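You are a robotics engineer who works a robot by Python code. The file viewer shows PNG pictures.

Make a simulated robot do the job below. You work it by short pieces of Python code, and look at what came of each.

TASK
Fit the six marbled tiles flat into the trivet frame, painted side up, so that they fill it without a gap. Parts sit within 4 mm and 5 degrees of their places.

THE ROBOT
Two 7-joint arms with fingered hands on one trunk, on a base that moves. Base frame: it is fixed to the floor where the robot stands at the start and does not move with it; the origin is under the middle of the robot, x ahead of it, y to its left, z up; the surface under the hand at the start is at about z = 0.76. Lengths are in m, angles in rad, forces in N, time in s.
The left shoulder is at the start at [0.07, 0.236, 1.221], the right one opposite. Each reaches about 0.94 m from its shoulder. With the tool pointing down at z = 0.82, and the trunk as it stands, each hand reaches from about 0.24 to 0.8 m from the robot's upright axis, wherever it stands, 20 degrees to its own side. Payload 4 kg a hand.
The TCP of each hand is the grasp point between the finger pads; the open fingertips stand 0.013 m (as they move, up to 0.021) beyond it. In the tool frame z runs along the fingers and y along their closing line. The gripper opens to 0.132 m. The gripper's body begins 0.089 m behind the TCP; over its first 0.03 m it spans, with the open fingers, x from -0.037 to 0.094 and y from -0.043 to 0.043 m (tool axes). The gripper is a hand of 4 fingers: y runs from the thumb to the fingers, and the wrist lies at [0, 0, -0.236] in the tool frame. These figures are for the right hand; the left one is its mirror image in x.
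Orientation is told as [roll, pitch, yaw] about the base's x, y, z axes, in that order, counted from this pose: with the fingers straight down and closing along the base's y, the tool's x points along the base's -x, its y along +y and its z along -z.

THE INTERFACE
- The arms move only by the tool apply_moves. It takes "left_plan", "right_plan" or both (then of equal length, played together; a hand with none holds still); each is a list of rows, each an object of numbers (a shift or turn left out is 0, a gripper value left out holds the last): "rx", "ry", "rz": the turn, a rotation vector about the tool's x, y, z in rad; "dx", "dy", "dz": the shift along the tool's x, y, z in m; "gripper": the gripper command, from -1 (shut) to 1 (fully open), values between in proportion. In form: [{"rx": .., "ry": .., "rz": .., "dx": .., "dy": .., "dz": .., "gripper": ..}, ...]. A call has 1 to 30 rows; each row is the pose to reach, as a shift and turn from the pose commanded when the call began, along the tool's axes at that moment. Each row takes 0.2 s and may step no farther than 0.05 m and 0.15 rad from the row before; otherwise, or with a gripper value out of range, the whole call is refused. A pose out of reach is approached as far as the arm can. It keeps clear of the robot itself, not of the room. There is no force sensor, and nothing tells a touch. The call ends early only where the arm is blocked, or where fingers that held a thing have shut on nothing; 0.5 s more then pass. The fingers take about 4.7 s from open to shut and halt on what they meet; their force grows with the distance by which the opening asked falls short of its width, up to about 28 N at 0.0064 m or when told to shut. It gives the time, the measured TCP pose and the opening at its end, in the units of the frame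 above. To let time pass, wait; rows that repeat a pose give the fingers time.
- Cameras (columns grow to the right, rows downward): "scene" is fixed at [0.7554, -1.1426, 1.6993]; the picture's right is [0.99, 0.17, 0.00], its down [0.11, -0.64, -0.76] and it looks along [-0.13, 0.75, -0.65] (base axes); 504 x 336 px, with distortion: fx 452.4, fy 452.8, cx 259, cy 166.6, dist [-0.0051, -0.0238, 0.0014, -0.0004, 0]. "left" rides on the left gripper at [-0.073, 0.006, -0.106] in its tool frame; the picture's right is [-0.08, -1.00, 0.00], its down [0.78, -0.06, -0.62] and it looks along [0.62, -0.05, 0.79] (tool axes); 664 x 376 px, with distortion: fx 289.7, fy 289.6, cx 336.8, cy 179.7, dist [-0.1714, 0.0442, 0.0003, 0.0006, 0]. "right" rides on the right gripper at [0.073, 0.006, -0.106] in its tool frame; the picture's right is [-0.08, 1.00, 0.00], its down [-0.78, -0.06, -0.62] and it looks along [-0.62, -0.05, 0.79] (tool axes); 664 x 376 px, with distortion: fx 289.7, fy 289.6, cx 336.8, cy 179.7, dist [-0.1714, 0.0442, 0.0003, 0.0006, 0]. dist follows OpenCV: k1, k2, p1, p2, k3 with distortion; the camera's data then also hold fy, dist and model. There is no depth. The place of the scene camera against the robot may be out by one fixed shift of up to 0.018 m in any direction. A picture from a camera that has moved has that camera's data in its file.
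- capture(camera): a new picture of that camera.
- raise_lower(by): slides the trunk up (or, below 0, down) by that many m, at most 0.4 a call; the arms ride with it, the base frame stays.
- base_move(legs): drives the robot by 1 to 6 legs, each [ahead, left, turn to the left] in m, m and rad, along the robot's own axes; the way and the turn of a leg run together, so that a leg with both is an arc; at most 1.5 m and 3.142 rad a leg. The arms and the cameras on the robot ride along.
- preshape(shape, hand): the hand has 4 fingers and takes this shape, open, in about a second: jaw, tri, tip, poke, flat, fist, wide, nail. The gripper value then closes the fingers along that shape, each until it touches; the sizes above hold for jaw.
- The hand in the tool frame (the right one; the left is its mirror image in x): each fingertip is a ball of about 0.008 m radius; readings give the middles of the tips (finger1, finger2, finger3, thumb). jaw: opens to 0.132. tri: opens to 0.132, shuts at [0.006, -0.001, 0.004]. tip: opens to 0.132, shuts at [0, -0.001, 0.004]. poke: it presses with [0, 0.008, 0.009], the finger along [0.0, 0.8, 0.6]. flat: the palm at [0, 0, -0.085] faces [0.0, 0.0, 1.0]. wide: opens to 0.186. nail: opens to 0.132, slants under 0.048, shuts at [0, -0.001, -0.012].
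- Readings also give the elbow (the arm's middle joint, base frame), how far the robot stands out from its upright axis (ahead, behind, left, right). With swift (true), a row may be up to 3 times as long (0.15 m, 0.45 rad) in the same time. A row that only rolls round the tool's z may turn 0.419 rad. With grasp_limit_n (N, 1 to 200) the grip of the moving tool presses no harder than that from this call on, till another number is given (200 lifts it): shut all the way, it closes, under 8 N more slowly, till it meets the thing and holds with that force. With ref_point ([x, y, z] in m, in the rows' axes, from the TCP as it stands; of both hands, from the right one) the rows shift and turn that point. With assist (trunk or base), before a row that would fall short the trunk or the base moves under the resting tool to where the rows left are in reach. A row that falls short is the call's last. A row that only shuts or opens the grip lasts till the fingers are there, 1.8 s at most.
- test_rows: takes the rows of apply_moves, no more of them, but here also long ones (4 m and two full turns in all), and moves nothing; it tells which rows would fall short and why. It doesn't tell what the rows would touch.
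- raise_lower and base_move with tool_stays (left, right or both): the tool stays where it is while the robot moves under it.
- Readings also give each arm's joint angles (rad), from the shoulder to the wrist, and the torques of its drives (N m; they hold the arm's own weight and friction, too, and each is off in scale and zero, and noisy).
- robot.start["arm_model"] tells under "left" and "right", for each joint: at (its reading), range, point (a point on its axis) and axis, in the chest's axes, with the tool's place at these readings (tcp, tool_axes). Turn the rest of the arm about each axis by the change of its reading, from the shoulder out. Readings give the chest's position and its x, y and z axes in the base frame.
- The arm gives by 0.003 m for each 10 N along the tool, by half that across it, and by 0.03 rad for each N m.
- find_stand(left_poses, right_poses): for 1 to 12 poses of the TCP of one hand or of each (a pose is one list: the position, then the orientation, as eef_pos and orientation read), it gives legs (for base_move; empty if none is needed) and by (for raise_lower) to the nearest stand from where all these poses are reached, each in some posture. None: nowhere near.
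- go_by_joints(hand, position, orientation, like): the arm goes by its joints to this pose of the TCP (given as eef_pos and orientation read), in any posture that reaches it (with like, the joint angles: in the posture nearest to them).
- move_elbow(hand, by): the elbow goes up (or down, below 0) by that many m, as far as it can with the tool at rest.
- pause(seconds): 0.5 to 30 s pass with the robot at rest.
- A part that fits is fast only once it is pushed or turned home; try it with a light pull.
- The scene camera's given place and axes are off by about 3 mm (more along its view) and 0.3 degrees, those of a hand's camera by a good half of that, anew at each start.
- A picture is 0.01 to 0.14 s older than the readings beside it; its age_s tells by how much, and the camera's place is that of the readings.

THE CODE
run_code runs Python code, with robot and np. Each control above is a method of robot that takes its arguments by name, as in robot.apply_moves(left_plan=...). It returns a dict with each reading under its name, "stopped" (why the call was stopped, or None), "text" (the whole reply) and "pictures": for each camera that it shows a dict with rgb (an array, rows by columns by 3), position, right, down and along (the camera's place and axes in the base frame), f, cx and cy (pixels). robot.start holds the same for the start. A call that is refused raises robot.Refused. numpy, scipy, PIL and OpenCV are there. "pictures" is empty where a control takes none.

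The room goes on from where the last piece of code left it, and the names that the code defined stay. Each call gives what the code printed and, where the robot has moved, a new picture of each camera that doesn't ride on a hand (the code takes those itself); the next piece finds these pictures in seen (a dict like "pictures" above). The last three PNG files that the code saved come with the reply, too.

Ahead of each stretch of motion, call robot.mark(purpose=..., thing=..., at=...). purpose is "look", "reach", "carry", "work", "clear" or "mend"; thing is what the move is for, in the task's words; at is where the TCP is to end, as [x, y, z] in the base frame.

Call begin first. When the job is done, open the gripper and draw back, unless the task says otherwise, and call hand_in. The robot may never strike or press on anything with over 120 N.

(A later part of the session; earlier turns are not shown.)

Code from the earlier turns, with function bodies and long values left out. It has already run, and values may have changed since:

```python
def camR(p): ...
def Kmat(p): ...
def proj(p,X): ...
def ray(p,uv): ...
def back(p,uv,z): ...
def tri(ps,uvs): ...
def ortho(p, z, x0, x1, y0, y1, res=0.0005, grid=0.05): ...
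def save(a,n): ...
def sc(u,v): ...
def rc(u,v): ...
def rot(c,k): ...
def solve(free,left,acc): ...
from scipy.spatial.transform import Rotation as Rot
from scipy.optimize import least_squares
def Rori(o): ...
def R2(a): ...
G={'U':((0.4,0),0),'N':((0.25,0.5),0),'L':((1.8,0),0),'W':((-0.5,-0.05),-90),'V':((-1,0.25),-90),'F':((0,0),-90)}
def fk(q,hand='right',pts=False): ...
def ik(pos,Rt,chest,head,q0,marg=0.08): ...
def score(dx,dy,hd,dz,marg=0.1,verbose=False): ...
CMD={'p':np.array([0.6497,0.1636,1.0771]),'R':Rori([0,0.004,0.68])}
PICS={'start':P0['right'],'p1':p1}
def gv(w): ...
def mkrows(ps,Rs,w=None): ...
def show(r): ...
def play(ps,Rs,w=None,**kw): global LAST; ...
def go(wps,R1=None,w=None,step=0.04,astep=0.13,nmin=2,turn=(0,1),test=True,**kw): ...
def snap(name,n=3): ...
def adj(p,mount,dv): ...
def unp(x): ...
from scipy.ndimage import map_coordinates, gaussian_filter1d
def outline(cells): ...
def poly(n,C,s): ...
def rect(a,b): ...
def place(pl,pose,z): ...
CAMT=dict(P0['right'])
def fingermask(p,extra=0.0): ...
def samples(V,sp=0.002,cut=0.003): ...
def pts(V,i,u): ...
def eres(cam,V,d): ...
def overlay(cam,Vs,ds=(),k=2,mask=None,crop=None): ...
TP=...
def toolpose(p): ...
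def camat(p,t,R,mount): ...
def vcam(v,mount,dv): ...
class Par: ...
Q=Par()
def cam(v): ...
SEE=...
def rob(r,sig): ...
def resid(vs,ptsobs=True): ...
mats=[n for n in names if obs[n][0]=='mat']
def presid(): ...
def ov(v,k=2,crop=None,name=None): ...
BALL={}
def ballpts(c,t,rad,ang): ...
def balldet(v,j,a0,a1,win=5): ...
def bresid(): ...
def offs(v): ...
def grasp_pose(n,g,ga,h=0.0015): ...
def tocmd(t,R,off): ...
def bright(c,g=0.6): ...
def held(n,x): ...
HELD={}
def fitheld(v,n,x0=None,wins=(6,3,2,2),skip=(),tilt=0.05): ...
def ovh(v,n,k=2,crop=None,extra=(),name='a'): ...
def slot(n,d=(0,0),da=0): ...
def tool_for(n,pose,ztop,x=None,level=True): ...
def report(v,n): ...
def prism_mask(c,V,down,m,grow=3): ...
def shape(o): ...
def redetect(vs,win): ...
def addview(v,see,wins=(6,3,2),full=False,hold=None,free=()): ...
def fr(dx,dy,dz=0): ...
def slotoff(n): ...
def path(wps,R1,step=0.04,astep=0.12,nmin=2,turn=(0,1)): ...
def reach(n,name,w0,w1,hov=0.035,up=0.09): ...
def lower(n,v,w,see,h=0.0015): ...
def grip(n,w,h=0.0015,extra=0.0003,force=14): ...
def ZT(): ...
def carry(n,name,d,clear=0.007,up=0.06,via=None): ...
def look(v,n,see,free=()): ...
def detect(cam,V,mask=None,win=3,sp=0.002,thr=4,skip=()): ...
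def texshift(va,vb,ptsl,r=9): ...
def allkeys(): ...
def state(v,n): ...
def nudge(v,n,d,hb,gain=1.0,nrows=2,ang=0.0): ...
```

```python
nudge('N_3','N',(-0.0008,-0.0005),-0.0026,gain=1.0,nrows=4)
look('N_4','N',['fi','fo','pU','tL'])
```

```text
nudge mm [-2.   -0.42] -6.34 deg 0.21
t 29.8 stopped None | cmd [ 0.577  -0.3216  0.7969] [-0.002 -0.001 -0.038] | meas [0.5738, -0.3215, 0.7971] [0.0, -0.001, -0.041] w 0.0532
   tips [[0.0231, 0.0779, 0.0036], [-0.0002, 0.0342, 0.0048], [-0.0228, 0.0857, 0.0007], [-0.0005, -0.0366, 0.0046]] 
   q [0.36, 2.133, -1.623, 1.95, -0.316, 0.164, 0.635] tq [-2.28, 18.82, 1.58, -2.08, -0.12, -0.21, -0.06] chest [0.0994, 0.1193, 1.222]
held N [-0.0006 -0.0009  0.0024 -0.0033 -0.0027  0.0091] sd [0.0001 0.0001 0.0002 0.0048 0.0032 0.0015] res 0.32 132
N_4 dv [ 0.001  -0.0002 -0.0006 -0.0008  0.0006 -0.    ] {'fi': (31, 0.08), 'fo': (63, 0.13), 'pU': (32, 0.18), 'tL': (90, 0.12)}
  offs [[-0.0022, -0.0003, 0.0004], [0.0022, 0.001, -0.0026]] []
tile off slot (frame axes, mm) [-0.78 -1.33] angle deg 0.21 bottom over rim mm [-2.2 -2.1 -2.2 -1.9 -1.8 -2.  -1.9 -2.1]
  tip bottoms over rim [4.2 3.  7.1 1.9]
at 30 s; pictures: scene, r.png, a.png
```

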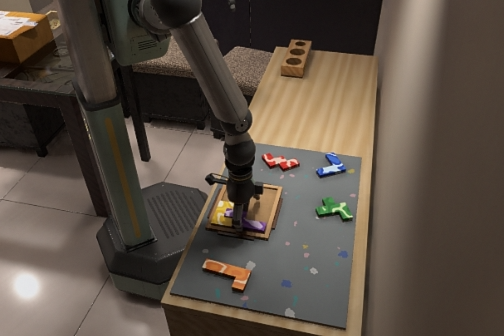

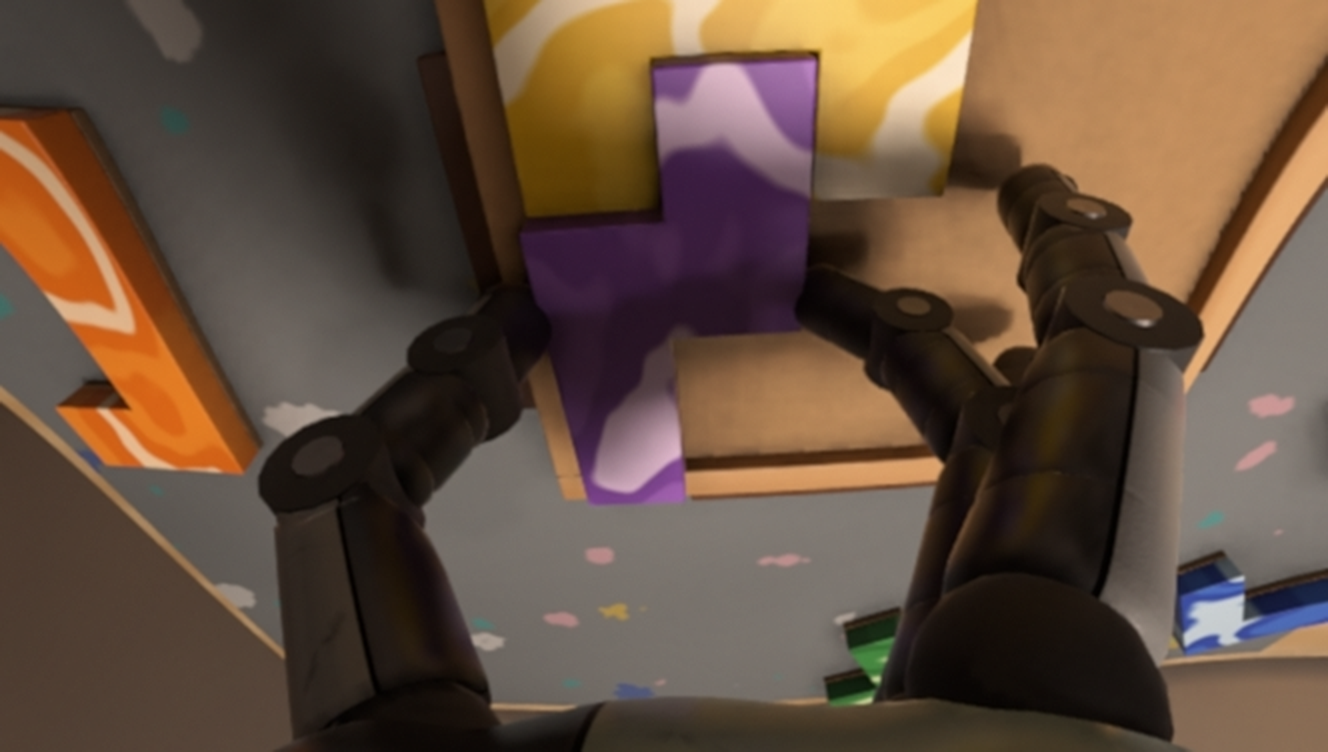

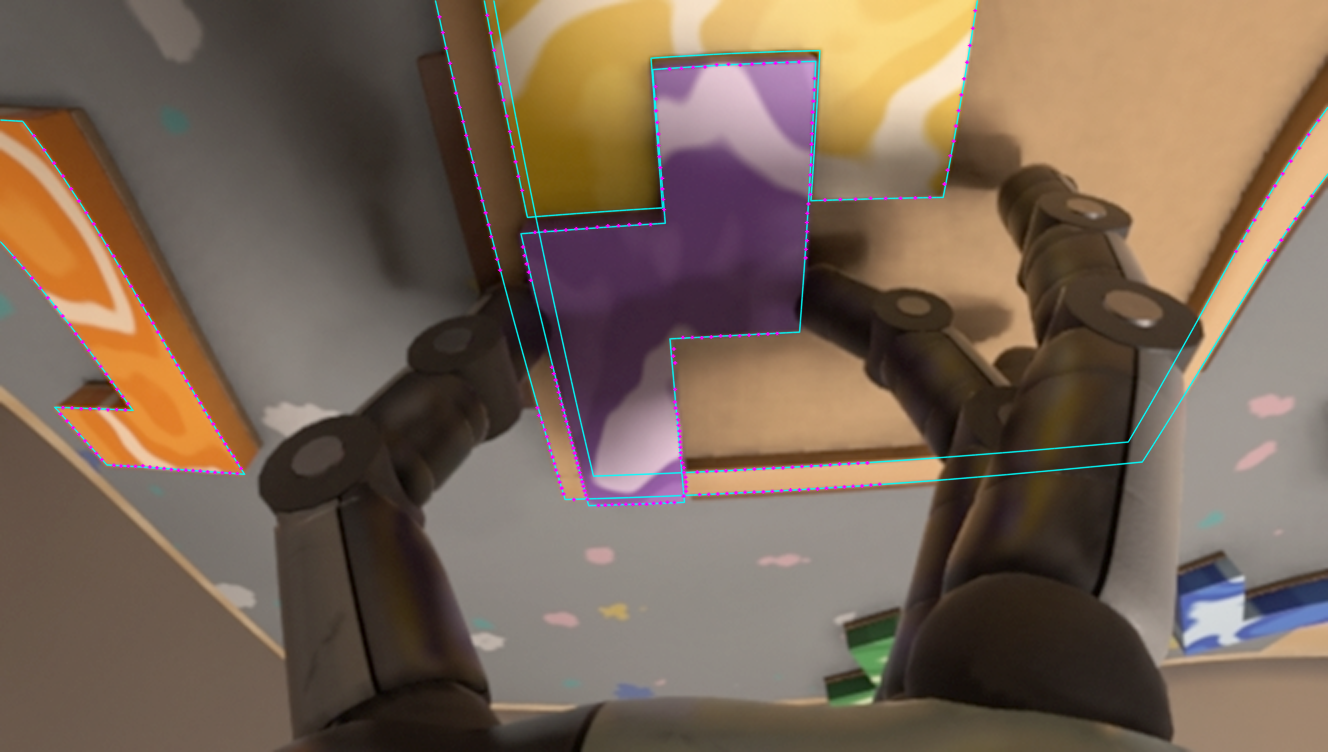

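```python
def release(n,name,v,w,see,dz=0.0,dxy=(0,0)):
    D,a,h=state(v,n)
    robot.mark(purpose='clear',thing=name,at=(CMD['p']+[0,0,dz]).tolist())
    tc=CMD['p']+fr(*dxy,dz)
    if dz or any(dxy): play([tc,tc],[CMD['R']]*2,w=[None,w])
    else: play([tc],[CMD['R']],w=w)
    Q.add('p'+n,slot(n,D+dxy,a),[.005,.005,.05]); nv=n+'_rel'
    snap(nv); addview(nv,see+['p'+n],free=['p'+n],wins=(4,3,2)); ov(nv,name='a'); slotoff(n)
release('N','purple tile','N_4',0.068,['fi','fo','pU','tL'],dz=-0.0012,dxy=(0,0.0002))
```

```text
t 31.5 stopped None | cmd [ 0.577  -0.3214  0.7957] [-0.002 -0.001 -0.038] | meas [0.5757, -0.3196, 0.7954] [0.0, -0.003, -0.039] w 0.0682
   tips [[0.0231, 0.1009, -0.0108], [-0.0002, 0.0423, 0.005], [-0.0228, 0.0959, -0.0069], [-0.0001, -0.0439, 0.0042]] 
   q [0.36, 2.126, -1.621, 1.946, -0.318, 0.161, 0.637] tq [-2.12, 18.27, 2.02, -1.24, 0.0, 0.01, -0.11] chest [0.0993, 0.1191, 1.222]
N_rel dv [-0.     -0.0007 -0.0003 -0.0007  0.0013 -0.0012] {'fi': (29, 0.08), 'fo': (78, 0.1), 'pU': (65, 0.22), 'tL': (89, 0.14), 'pN': (103, 0.27)}
  offs [[-0.0012, 0.0004, -0.0004], [0.0017, 0.0003, -0.0019]] [('pN', [0.5666, -0.3365, -0.0431])]
N off slot mm [-0.24 -0.39] deg 0.57
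at 31 s; pictures: scene, r.png, a.png
```

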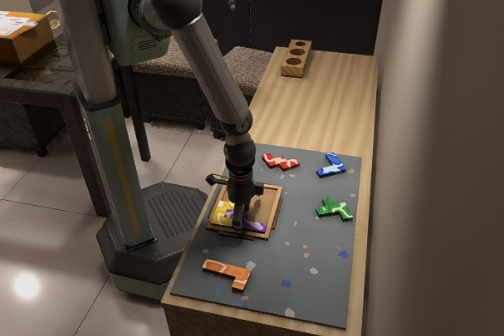

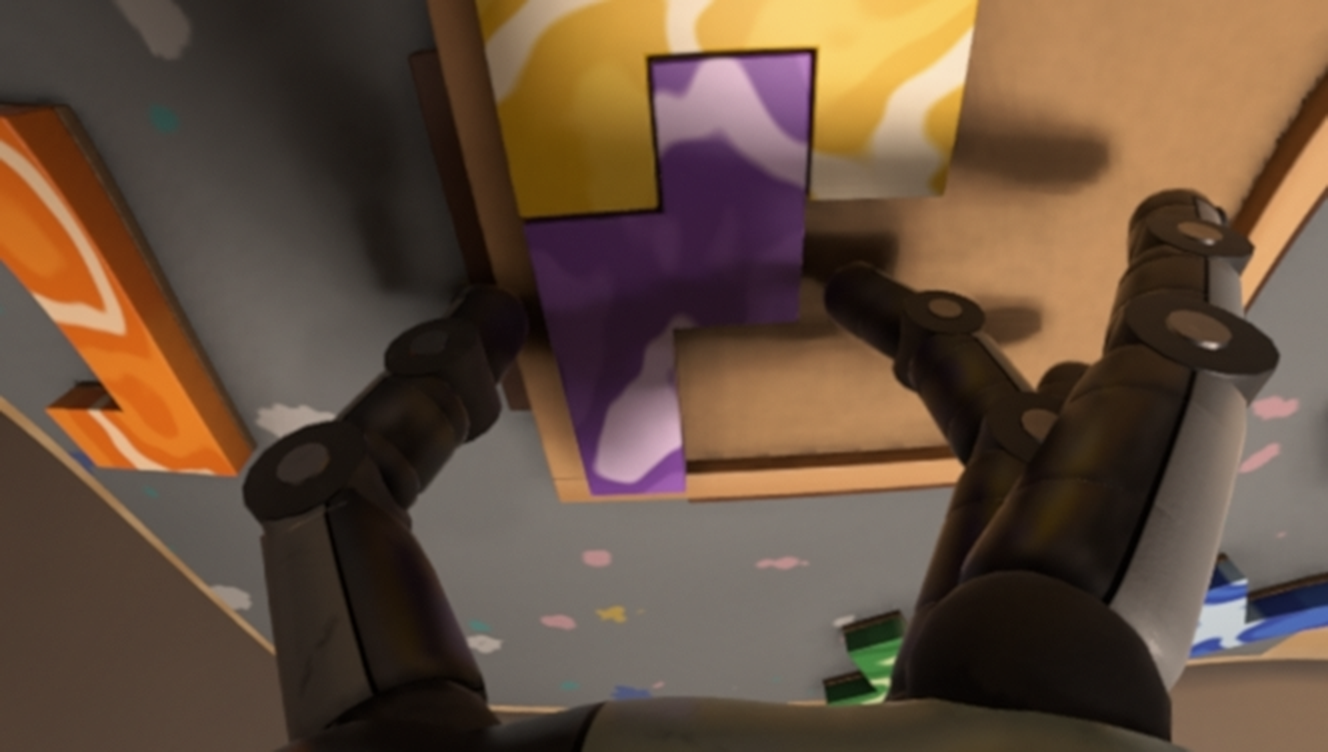

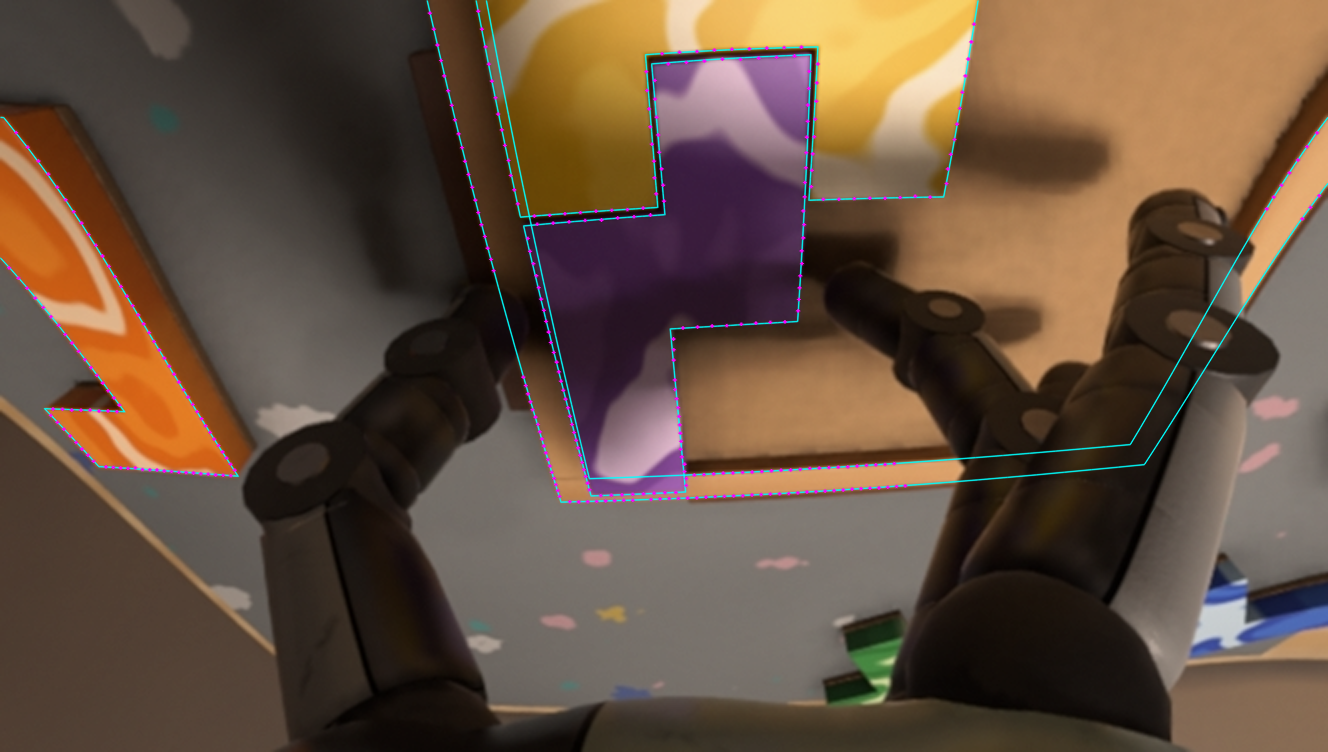

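```python
OFF=(np.array([-0.0018,0.0003,0.0003]),np.array([0.0022,0.0005,-0.001]))
G['L']=((1.8,0),0)
r=reach('L','orange tile',0.068,0.043,hov=0.03,up=0.065)
p=snap('L_hover'); addview('L_hover',['tL','fo'],wins=(6,3,2),free=['tL']); ov('L_hover',name='r')
print('want',grasp_pose('L',*G['L'])[0],'is',cam('L_hover')['T'][0],Q['tL'])
```

```text
7 every row is in reach
right fingertips at the last pose, as now bent (base frame): [[0.567, -0.383, 0.826], [0.582, -0.444, 0.81], [0.612, -0.394, 0.822], [0.569, -0.529, 0.811]]
t 33.4 stopped None | cmd [ 0.5778 -0.4865  0.8159] [-0.002 -0.001 -0.146] | meas [0.5743, -0.4847, 0.8129] [0.0, 0.001, -0.148] w 0.0426
   tips [[0.0226, 0.1028, -0.0122], [-0.0004, 0.0289, 0.005], [-0.0232, 0.1031, -0.0133], [0.0005, -0.0301, 0.0029]] 
   q [0.473, 2.065, -1.932, 1.47, -0.173, 0.534, 0.569] tq [-4.98, 20.23, 1.23, -4.1, -0.06, -0.12, -0.05] chest [0.0993, 0.1189, 1.222]
L_hover dv [-0.     -0.0005  0.0003 -0.0005  0.0001 -0.    ] {'tL': (84, 0.18), 'fo': (38, 0.02)}
  offs [[-0.0035, 0.0003, -0.0022], [0.0014, 0.0014, -0.0027]] [('tL', [0.522, -0.4785, -0.1469])]
want [ 0.57539057 -0.48642999  0.78615572] is [ 0.57422695 -0.4862547   0.81369318] [ 0.52198545 -0.47852761 -0.14690447]
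at 33 s; pictures: scene, r.png
```

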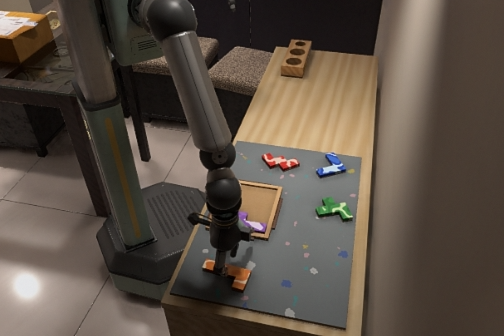

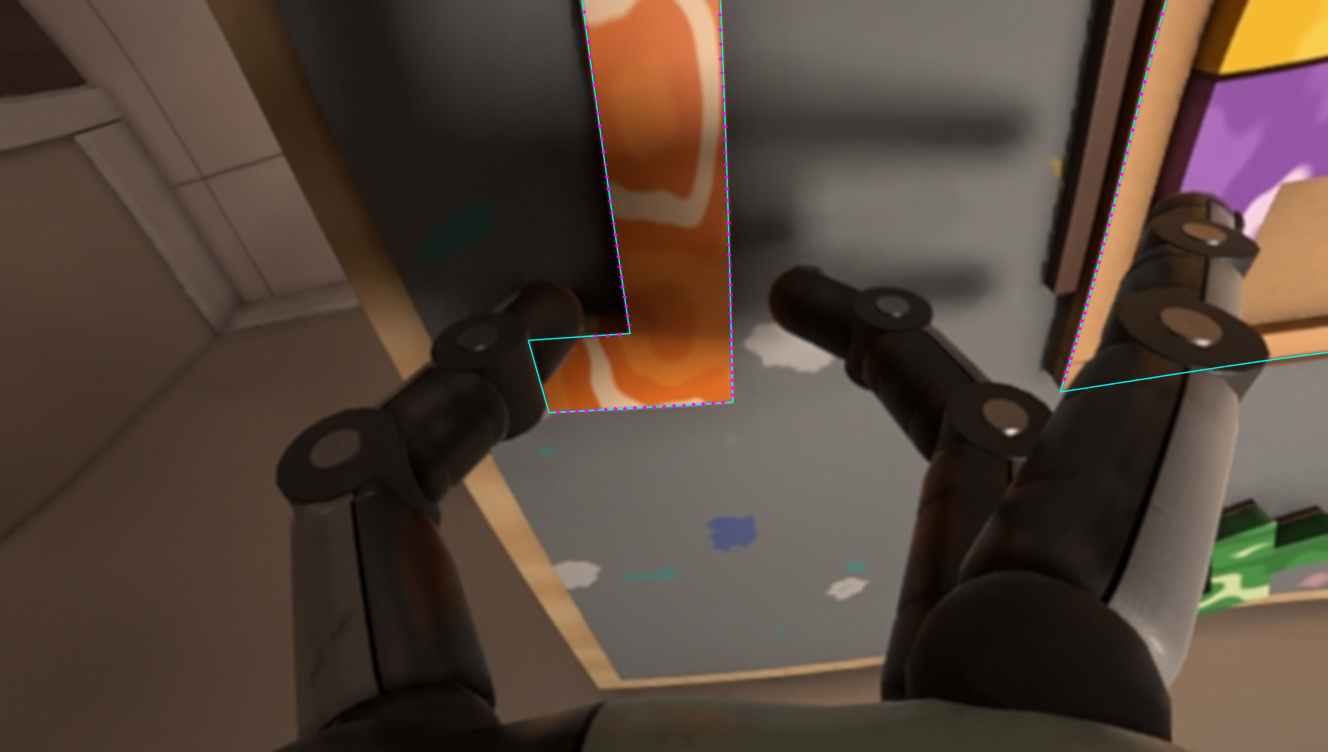

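```python
def lower(n,v,w,see,h=0.0015,zoff=-0.001):
    o=offs(v); o=(np.r_[0.6*o[0][:2]+0.4*OFF[0][:2],zoff],0.5*(o[1]+OFF[1]))
    t,R=grasp_pose(n,*G[n],h); tc,Rc=tocmd(t,R,o)
    go([tc+[0,0,0.015],tc],Rc,w=w,step=0.010,test=False)
    nv=n+'_at'; snap(nv); addview(nv,see,wins=(6,3,2))
    t1,R1=cam(nv)['T']; print('err in tool axes mm',(R.T@(t1-t)*1e3).round(2),'rot',Rot.from_matrix(R.T@R1).as_rotvec().round(4)); ov(nv,name='r')
lower('L','L_hover',0.043,['tL','fo'])
```

```text
t 34.5 stopped None | cmd [ 0.5782 -0.4867  0.7872] [-0.002 -0.001 -0.145] | meas [0.577, -0.4857, 0.786] [0.0, 0.001, -0.148] w 0.0426
   tips [[0.0226, 0.1028, -0.0122], [-0.0004, 0.0289, 0.005], [-0.0232, 0.1031, -0.0133], [0.0005, -0.0301, 0.0029]] 
   q [0.511, 1.998, -1.988, 1.424, -0.143, 0.515, 0.586] tq [-4.86, 19.99, 0.48, -4.17, 0.02, -0.1, -0.1] chest [0.0994, 0.1186, 1.222]
L_at dv [-0.0005 -0.0004 -0.0006 -0.0004  0.0002  0.0003] {'tL': (87, 0.2), 'fo': (11, 0.05)}
  offs [[-0.0017, 0.0001, -0.001], [0.0019, 0.0013, -0.003]] []
err in tool axes mm [-1.13  0.02 -0.03] rot [-0.0001  0.0004  0.0012]
at 35 s; pictures: scene, r.png
```

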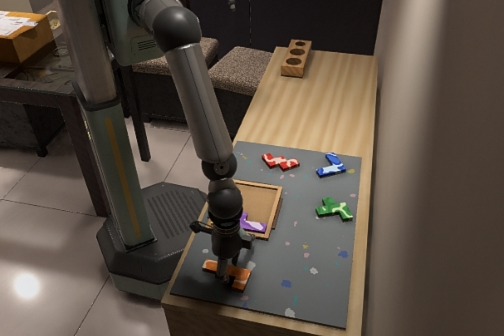

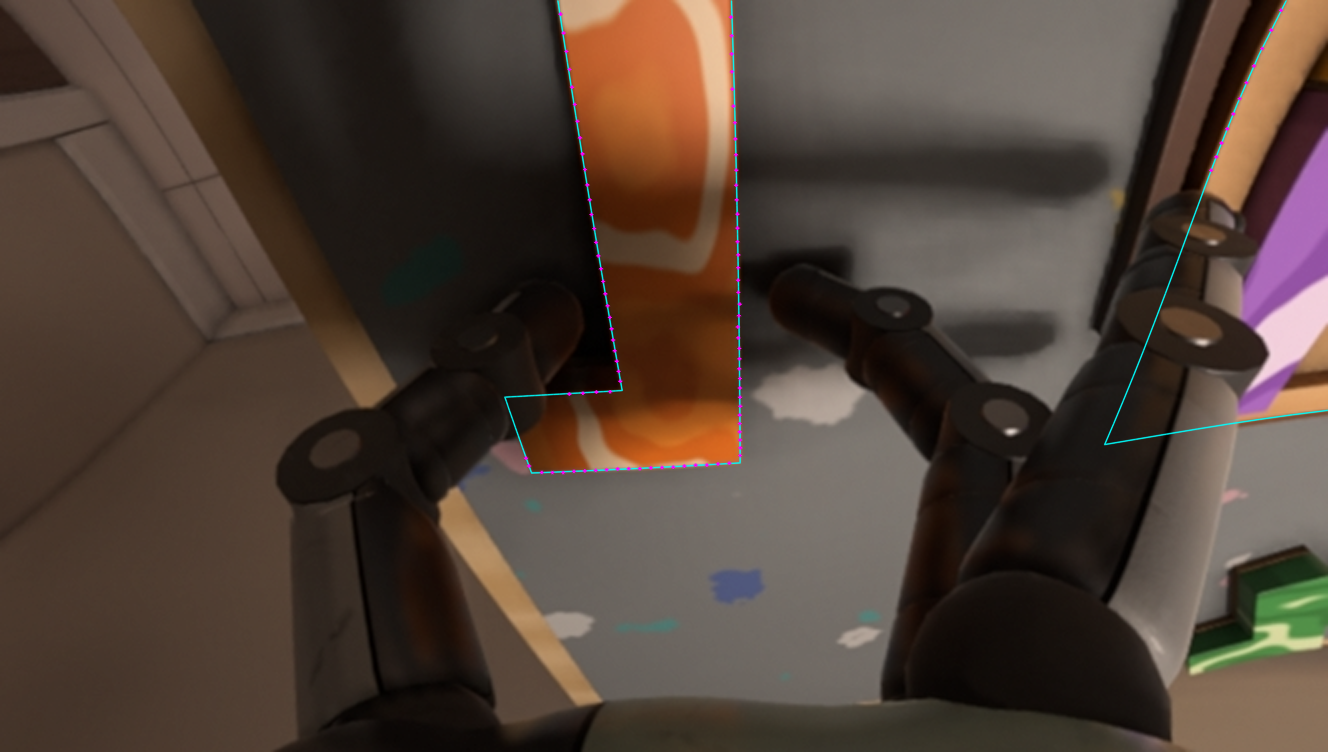

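```python
HELD['L']=np.array([0.0011,0,0.0015,0,0,0])
grip('L',0.04)
```

```text
t 36.2 stopped None | cmd [ 0.5782 -0.4867  0.7872] [-0.002 -0.001 -0.145] | meas [0.5767, -0.4854, 0.7855] [-0.002, 0.001, -0.148] w 0.0259
   tips [[0.0235, 0.0895, -0.0027], [-0.0006, 0.019, 0.0048], [-0.0224, 0.0921, -0.0041], [-0.0002, -0.022, 0.0022]] 
   q [0.511, 1.997, -1.988, 1.426, -0.143, 0.511, 0.586] tq [-4.05, 19.71, 0.67, -3.85, -0.06, 0.07, -0.12] chest [0.0993, 0.1186, 1.222]
held L [ 0.0002 -0.0001  0.0016 -0.0003 -0.0016 -0.0031] sd [0.0005 0.0001 0.0004 0.0048 0.0047 0.0016] res 0.2 103
at 36 s; pictures: scene, r.png
```

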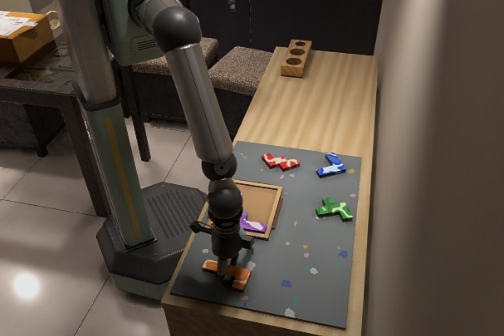

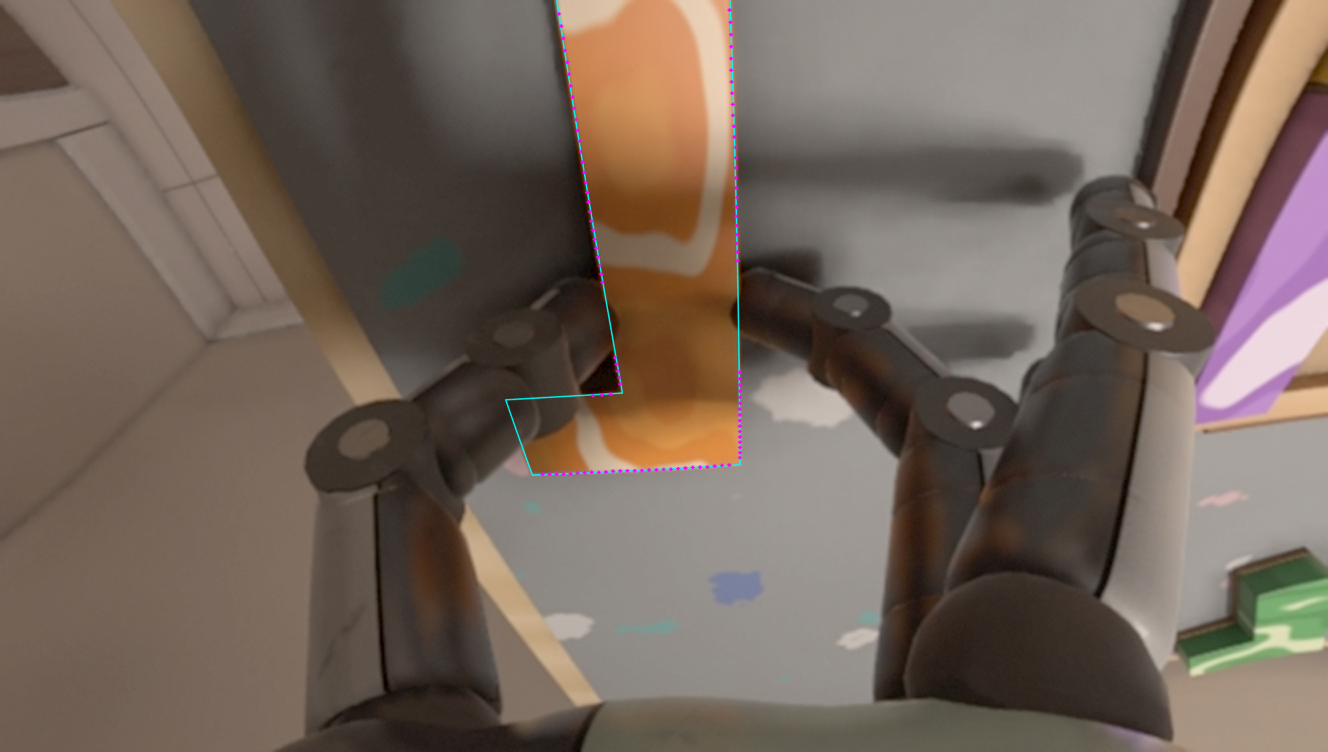

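```python
t,R=tool_for('L',slot('L'),ZT()+0.004,level=False)
robot.mark(purpose='carry',thing='orange tile',at=t.tolist())
r=go([CMD['p']+[0,0,0.016]],step=0.008,test=False)
p=snap('L_up'); fitheld('L_up','L',tilt=0.05)
print(texshift('L_grip','L_up',[(345,128),(312,12),(345,20),(310,122)],7))
```

```text
t 37.2 stopped None | cmd [ 0.5782 -0.4867  0.8032] [-0.002 -0.001 -0.145] | meas [0.5755, -0.4863, 0.8027] [-0.002, -0.001, -0.148] w 0.0258
   tips [[0.0231, 0.0787, 0.0039], [-0.0006, 0.019, 0.0048], [-0.0234, 0.0799, 0.0029], [-0.0002, -0.022, 0.0022]] 
   q [0.487, 2.039, -1.951, 1.452, -0.162, 0.524, 0.576] tq [-5.4, 19.7, 1.21, -4.36, -0.03, 0.04, -0.07] chest [0.0993, 0.1187, 1.222]
held L [ 0.0008 -0.0001  0.0014  0.002   0.0002 -0.0026] sd [0.0008 0.0001 0.0004 0.0077 0.0082 0.0015] res 0.17 101
[[0.5, -0.44], [-0.39, 0.58], [0.16, 0.47], [0.45, 0.38]]
at 37 s; pictures: scene, r.png
```

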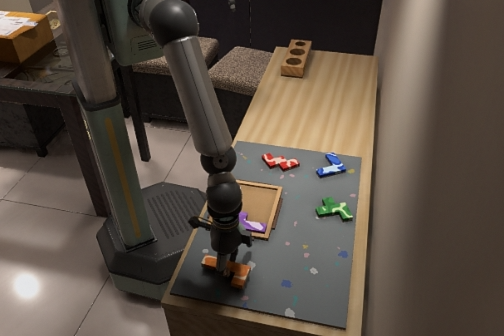

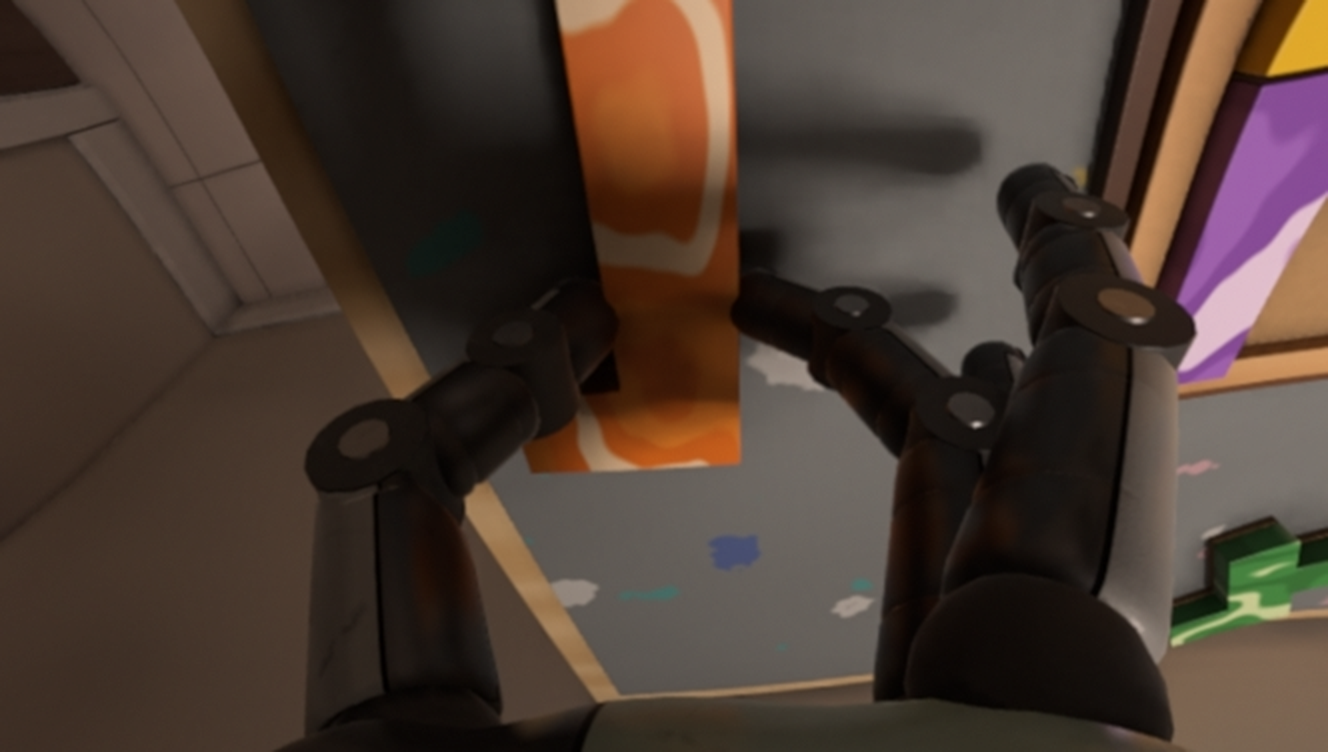

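```python
r=carry('L','orange tile',(0.0005,0.004),clear=0.004,up=0.05)
look('L_over','L',['fi','fo','pU','pN'])
```

```text
17 every row is in reach
right fingertips at the last pose, as now bent (base frame): [[0.71, -0.251, 0.805], [0.65, -0.271, 0.804], [0.708, -0.297, 0.806], [0.609, -0.269, 0.806]]
t 40.9 stopped None | cmd [ 0.6326 -0.2705  0.81  ] [ 1.000e-03 -2.000e-03 -1.625e+00] | meas [0.6305, -0.2692, 0.81] [0.0, -0.003, -1.623] w 0.0258
   tips [[0.0231, 0.0787, 0.0039], [-0.0006, 0.019, 0.0048], [-0.0226, 0.0785, 0.0033], [-0.0002, -0.022, 0.0022]] 
   q [0.675, 2.058, -1.511, 1.922, -0.735, 0.115, 2.232] tq [-1.07, 16.31, 5.59, -0.72, 0.09, -0.06, -0.14] chest [0.0996, 0.1191, 1.222]
held L [-0.0001 -0.0001  0.0023  0.0011 -0.0012 -0.0043] sd [0.0006 0.0001 0.0004 0.0048 0.0049 0.0019] res 0.33 103
L_over dv [ 0.0005 -0.0007 -0.0002  0.0006 -0.0003  0.0013] {'fi': (23, 0.25), 'fo': (78, 0.13), 'pU': (62, 0.23), 'pN': (40, 0.63)}
  offs [[-0.0016, -0.0002, 0.0003], [-0.0003, 0.0003, 0.0028]] []
tile off slot (frame axes, mm) [0.66 2.52] angle deg 0.31 bottom over rim mm [10.9 11.2 11.2 11.4 11.3 10.9]
  tip bottoms over rim [16.9 16.  17.6 17.3]
at 41 s; pictures: scene, r.png, a.png
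```

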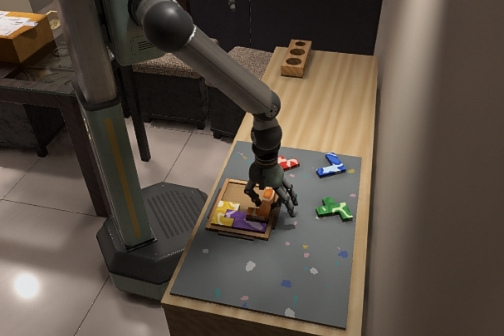

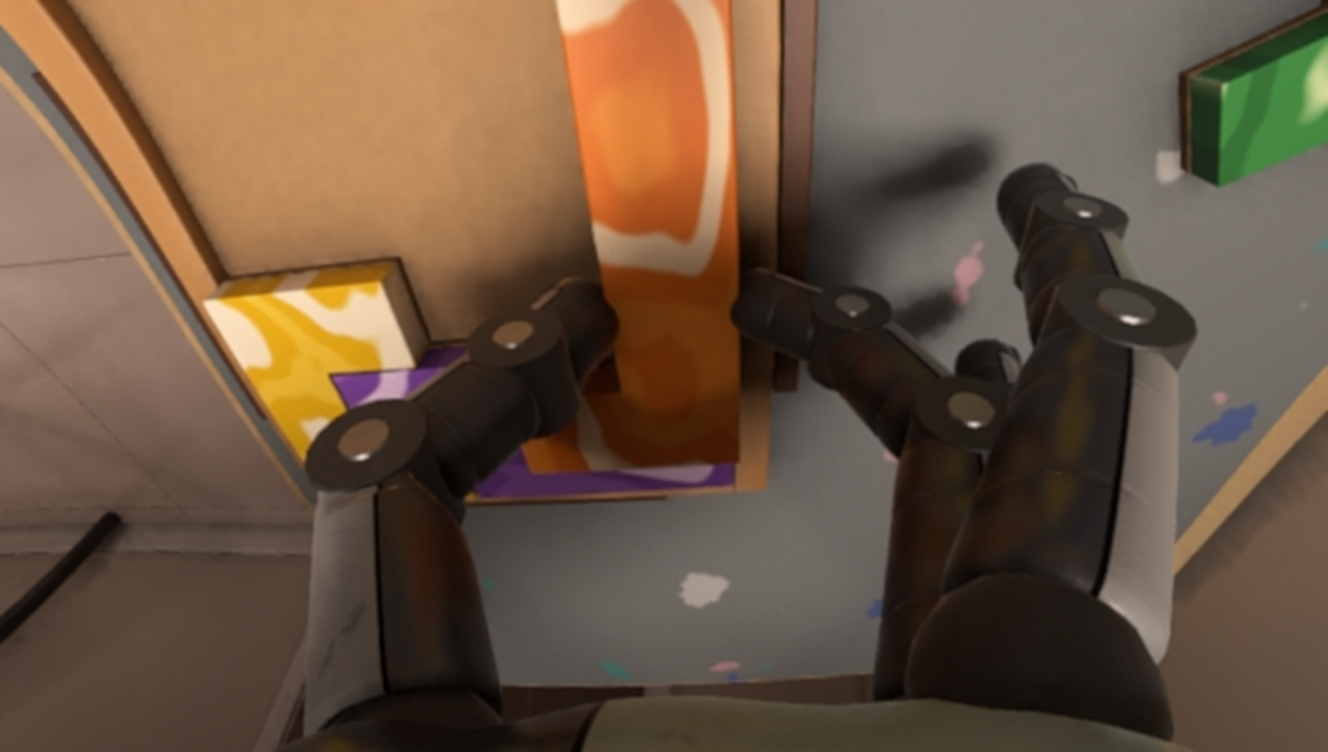

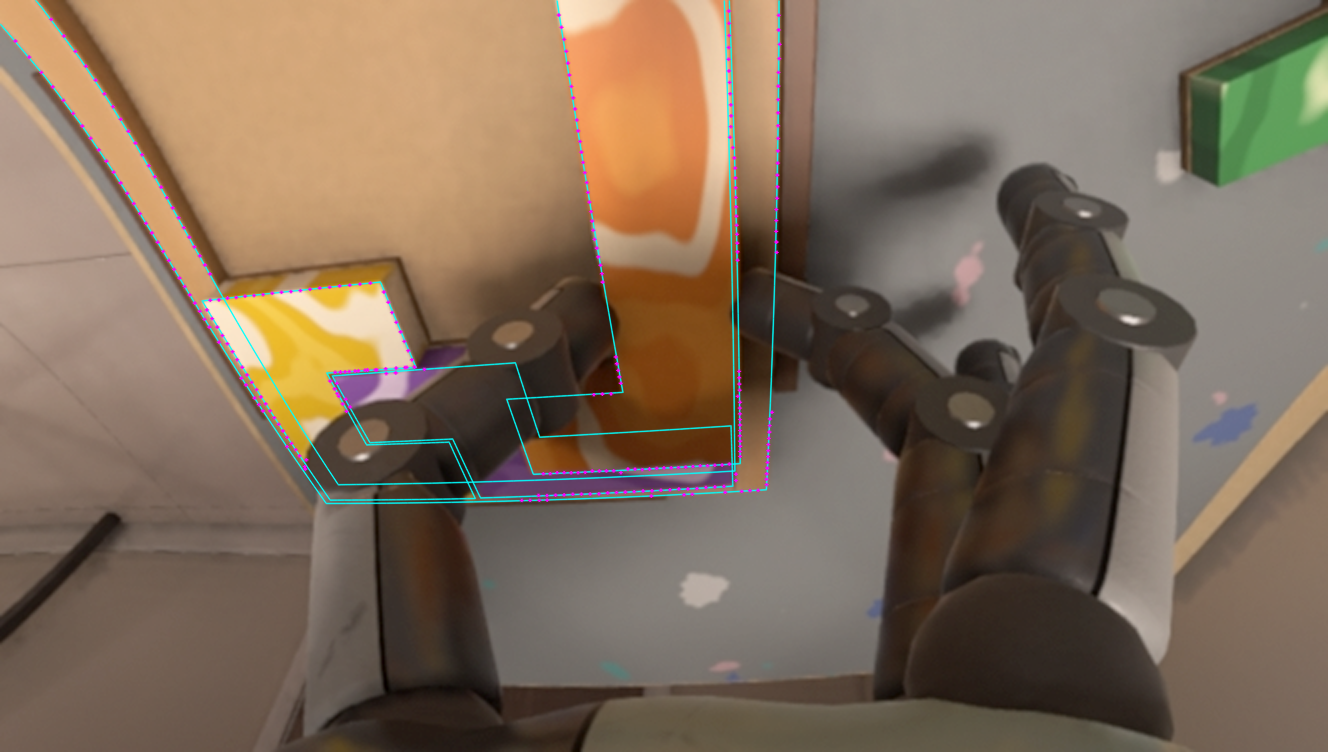

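```python
XL=0.5*(PICS['L_up']['held']+PICS['L_grip']['held'])
def look(v,n,see,free=(),ref=None):
    snap(v); addview(v,see,hold=n,free=free)
    if ref is not None:
        x=PICS[v]['held']
        if np.abs(x-ref)[:3].max()<0.0015: PICS[v]['held']=np.array([0.25*x[0]+0.75*ref[0],x[1],0.25*x[2]+0.75*ref[2],*x[3:]])
        else: print('MOVED IN HAND')
    report(v,n); ovh(v,n,name='a')
PICS['L_over']['held']=XL; report('L_over','L')
nudge('L_over','L',(0.0004,0.0028),0.0025,nrows=4)
look('L_2','L',['fi','fo','pU','tF'],ref=XL)
```

```text
tile off slot (frame axes, mm) [0.67 3.16] angle deg 0.23 bottom over rim mm [11.7 12.  12.  12.1 12.1 11.7]
  tip bottoms over rim [16.9 16.  17.6 17.3]
nudge mm [-0.27 -0.36] -9.43 deg -0.23
t 42.0 stopped None | cmd [ 0.6323 -0.2708  0.8006] [ 1.000e-03 -2.000e-03 -1.629e+00] | meas [0.6311, -0.2713, 0.8001] [-0.001, -0.004, -1.633] w 0.0258
   tips [[0.0231, 0.0787, 0.0039], [-0.0006, 0.019, 0.0048], [-0.0226, 0.0785, 0.0033], [-0.0002, -0.022, 0.0022]] 
   q [0.675, 2.039, -1.532, 1.908, -0.716, 0.106, 2.239] tq [-0.92, 15.63, 4.94, -1.18, 0.08, 0.03, -0.07] chest [0.0996, 0.1191, 1.222]
held L [-0.     -0.0001  0.0023  0.0004 -0.0023 -0.0052] sd [0.0006 0.0001 0.0004 0.005  0.005  0.002 ] res 0.38 103
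L_2 dv [-0.0005 -0.0002  0.0001  0.0017  0.0015  0.001 ] {'fi': (38, 0.62), 'fo': (88, 0.13), 'pU': (61, 0.16), 'tF': (14, 0.2)}
  offs [[-0.0021, -0.0008, -0.0003], [0.0009, 0.0028, -0.0025]] []
tile off slot (frame axes, mm) [-0.11  2.09] angle deg -0.17 bottom over rim mm [1.5 1.8 1.9 2.  1.8 1.4]
  tip bottoms over rim [6.7 5.9 7.3 7.3]
at 42 s; pictures: scene, r.png, a.png
```

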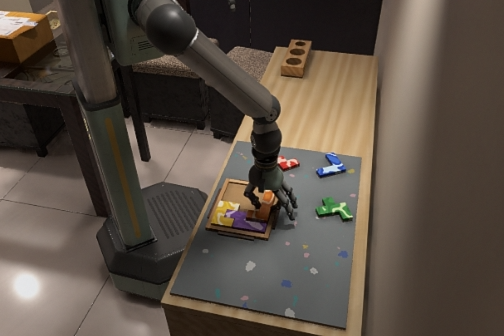

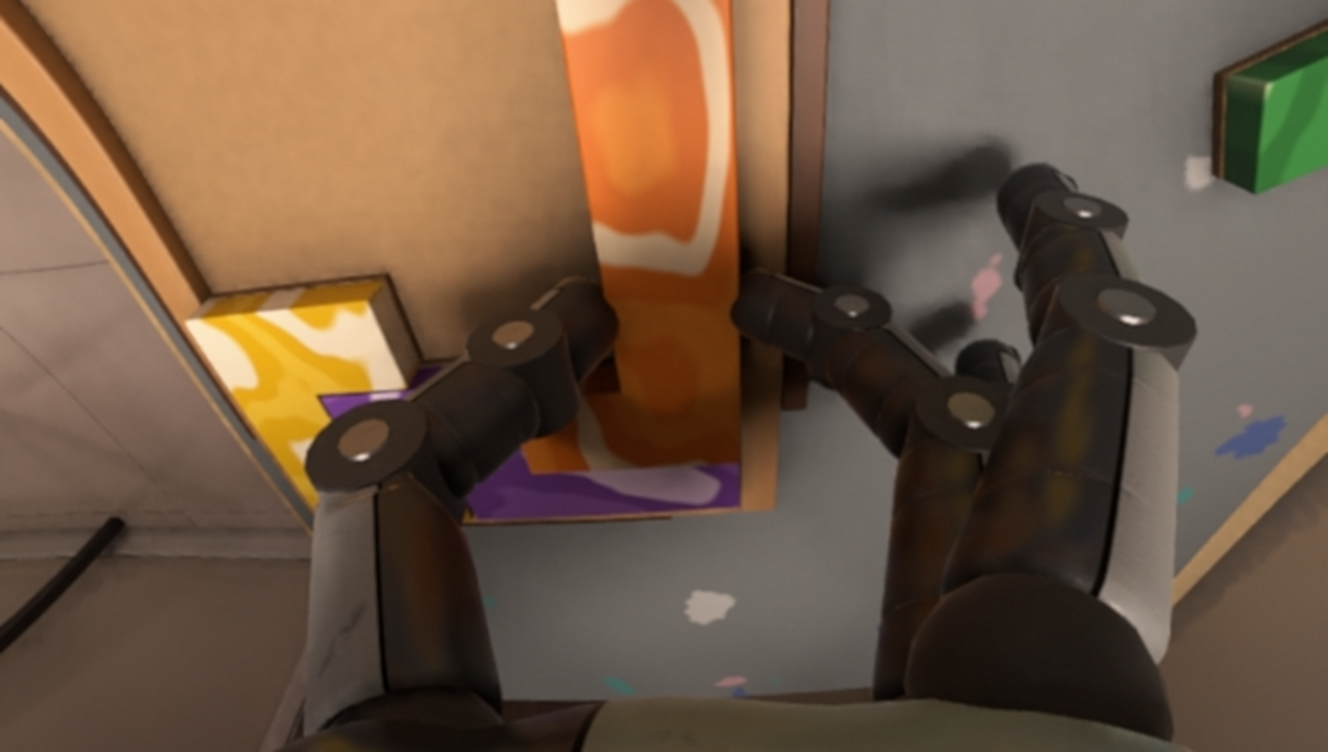

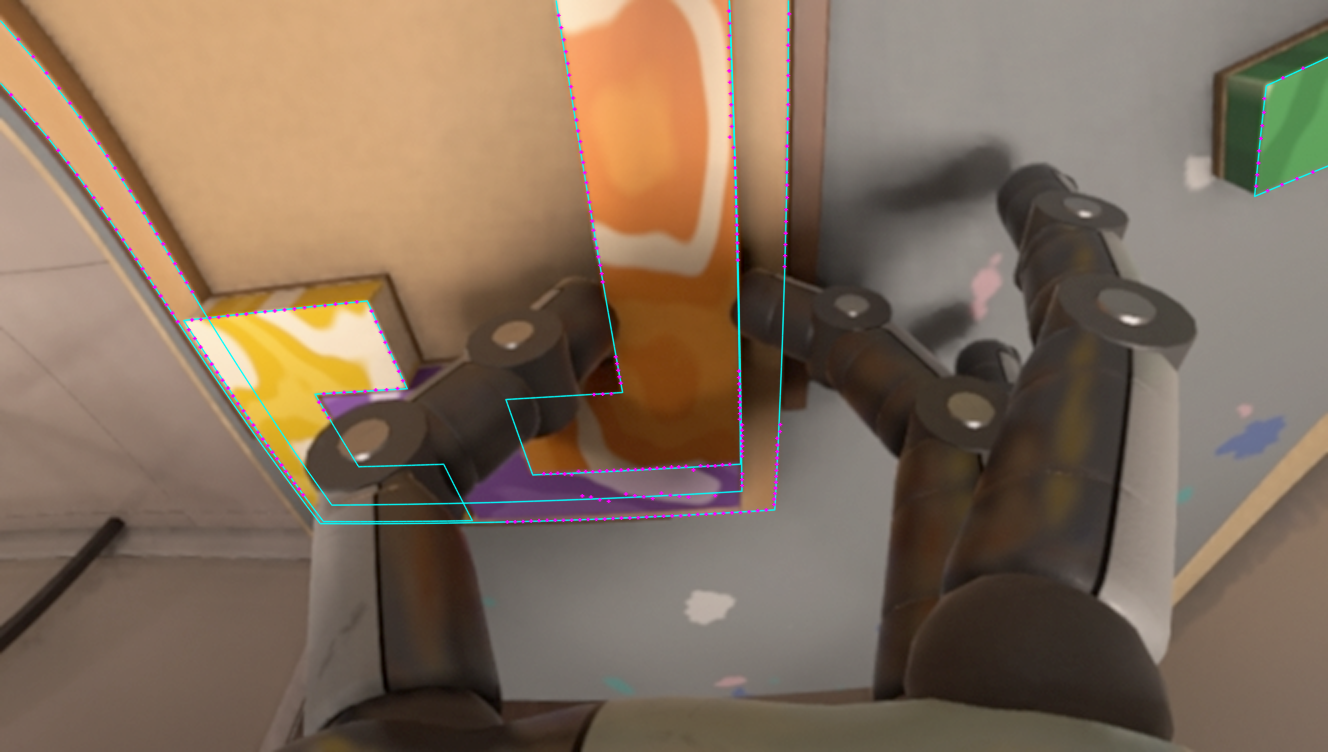

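```python
p0=CMD['p'].copy()
r=play([p0+fr(0,-0.0005,-0.002),p0+fr(0.0002,-0.0012,-0.004),p0+fr(0.0008,-0.0024,-0.0048),p0+fr(0.0011,-0.003,-0.005)],[CMD['R']]*4)
look('L_3','L',['fi','fo','pU','pN','tF'],ref=XL)
```

```text
t 42.9 stopped None | cmd [ 0.6333 -0.2739  0.7956] [ 1.000e-03 -2.000e-03 -1.629e+00] | meas [0.6311, -0.2753, 0.7938] [-0.002, -0.004, -1.633] w 0.0258
   tips [[0.0231, 0.0787, 0.0039], [-0.0006, 0.019, 0.0048], [-0.0226, 0.0785, 0.0033], [-0.0002, -0.022, 0.0022]] 
   q [0.672, 2.028, -1.545, 1.892, -0.703, 0.108, 2.232] tq [-0.96, 16.17, 5.47, -0.93, -0.01, -0.02, -0.01] chest [0.0996, 0.1191, 1.222]
held L [ 0.0004 -0.0002  0.0022 -0.0003 -0.0023 -0.007 ] sd [0.0006 0.0001 0.0004 0.005  0.0053 0.0019] res 0.32 99
L_3 dv [0.0002 0.0005 0.0008 0.0017 0.0006 0.0001] {'fi': (19, 0.58), 'fo': (53, 0.16), 'pU': (64, 0.22), 'pN': (43, 1.01), 'tF': (11, 0.2)}
  offs [[-0.0022, -0.0006, -0.0004], [-0.0005, 0.0028, -0.0019]] []
tile off slot (frame axes, mm) [ 0.84 -0.65] angle deg -0.03 bottom over rim mm [-3.7 -3.2 -3.1 -3.  -3.1 -3.7]
  tip bottoms over rim [1.6 0.9 2.3 2.3]
at 43 s; pictures: scene, r.png, a.png
```

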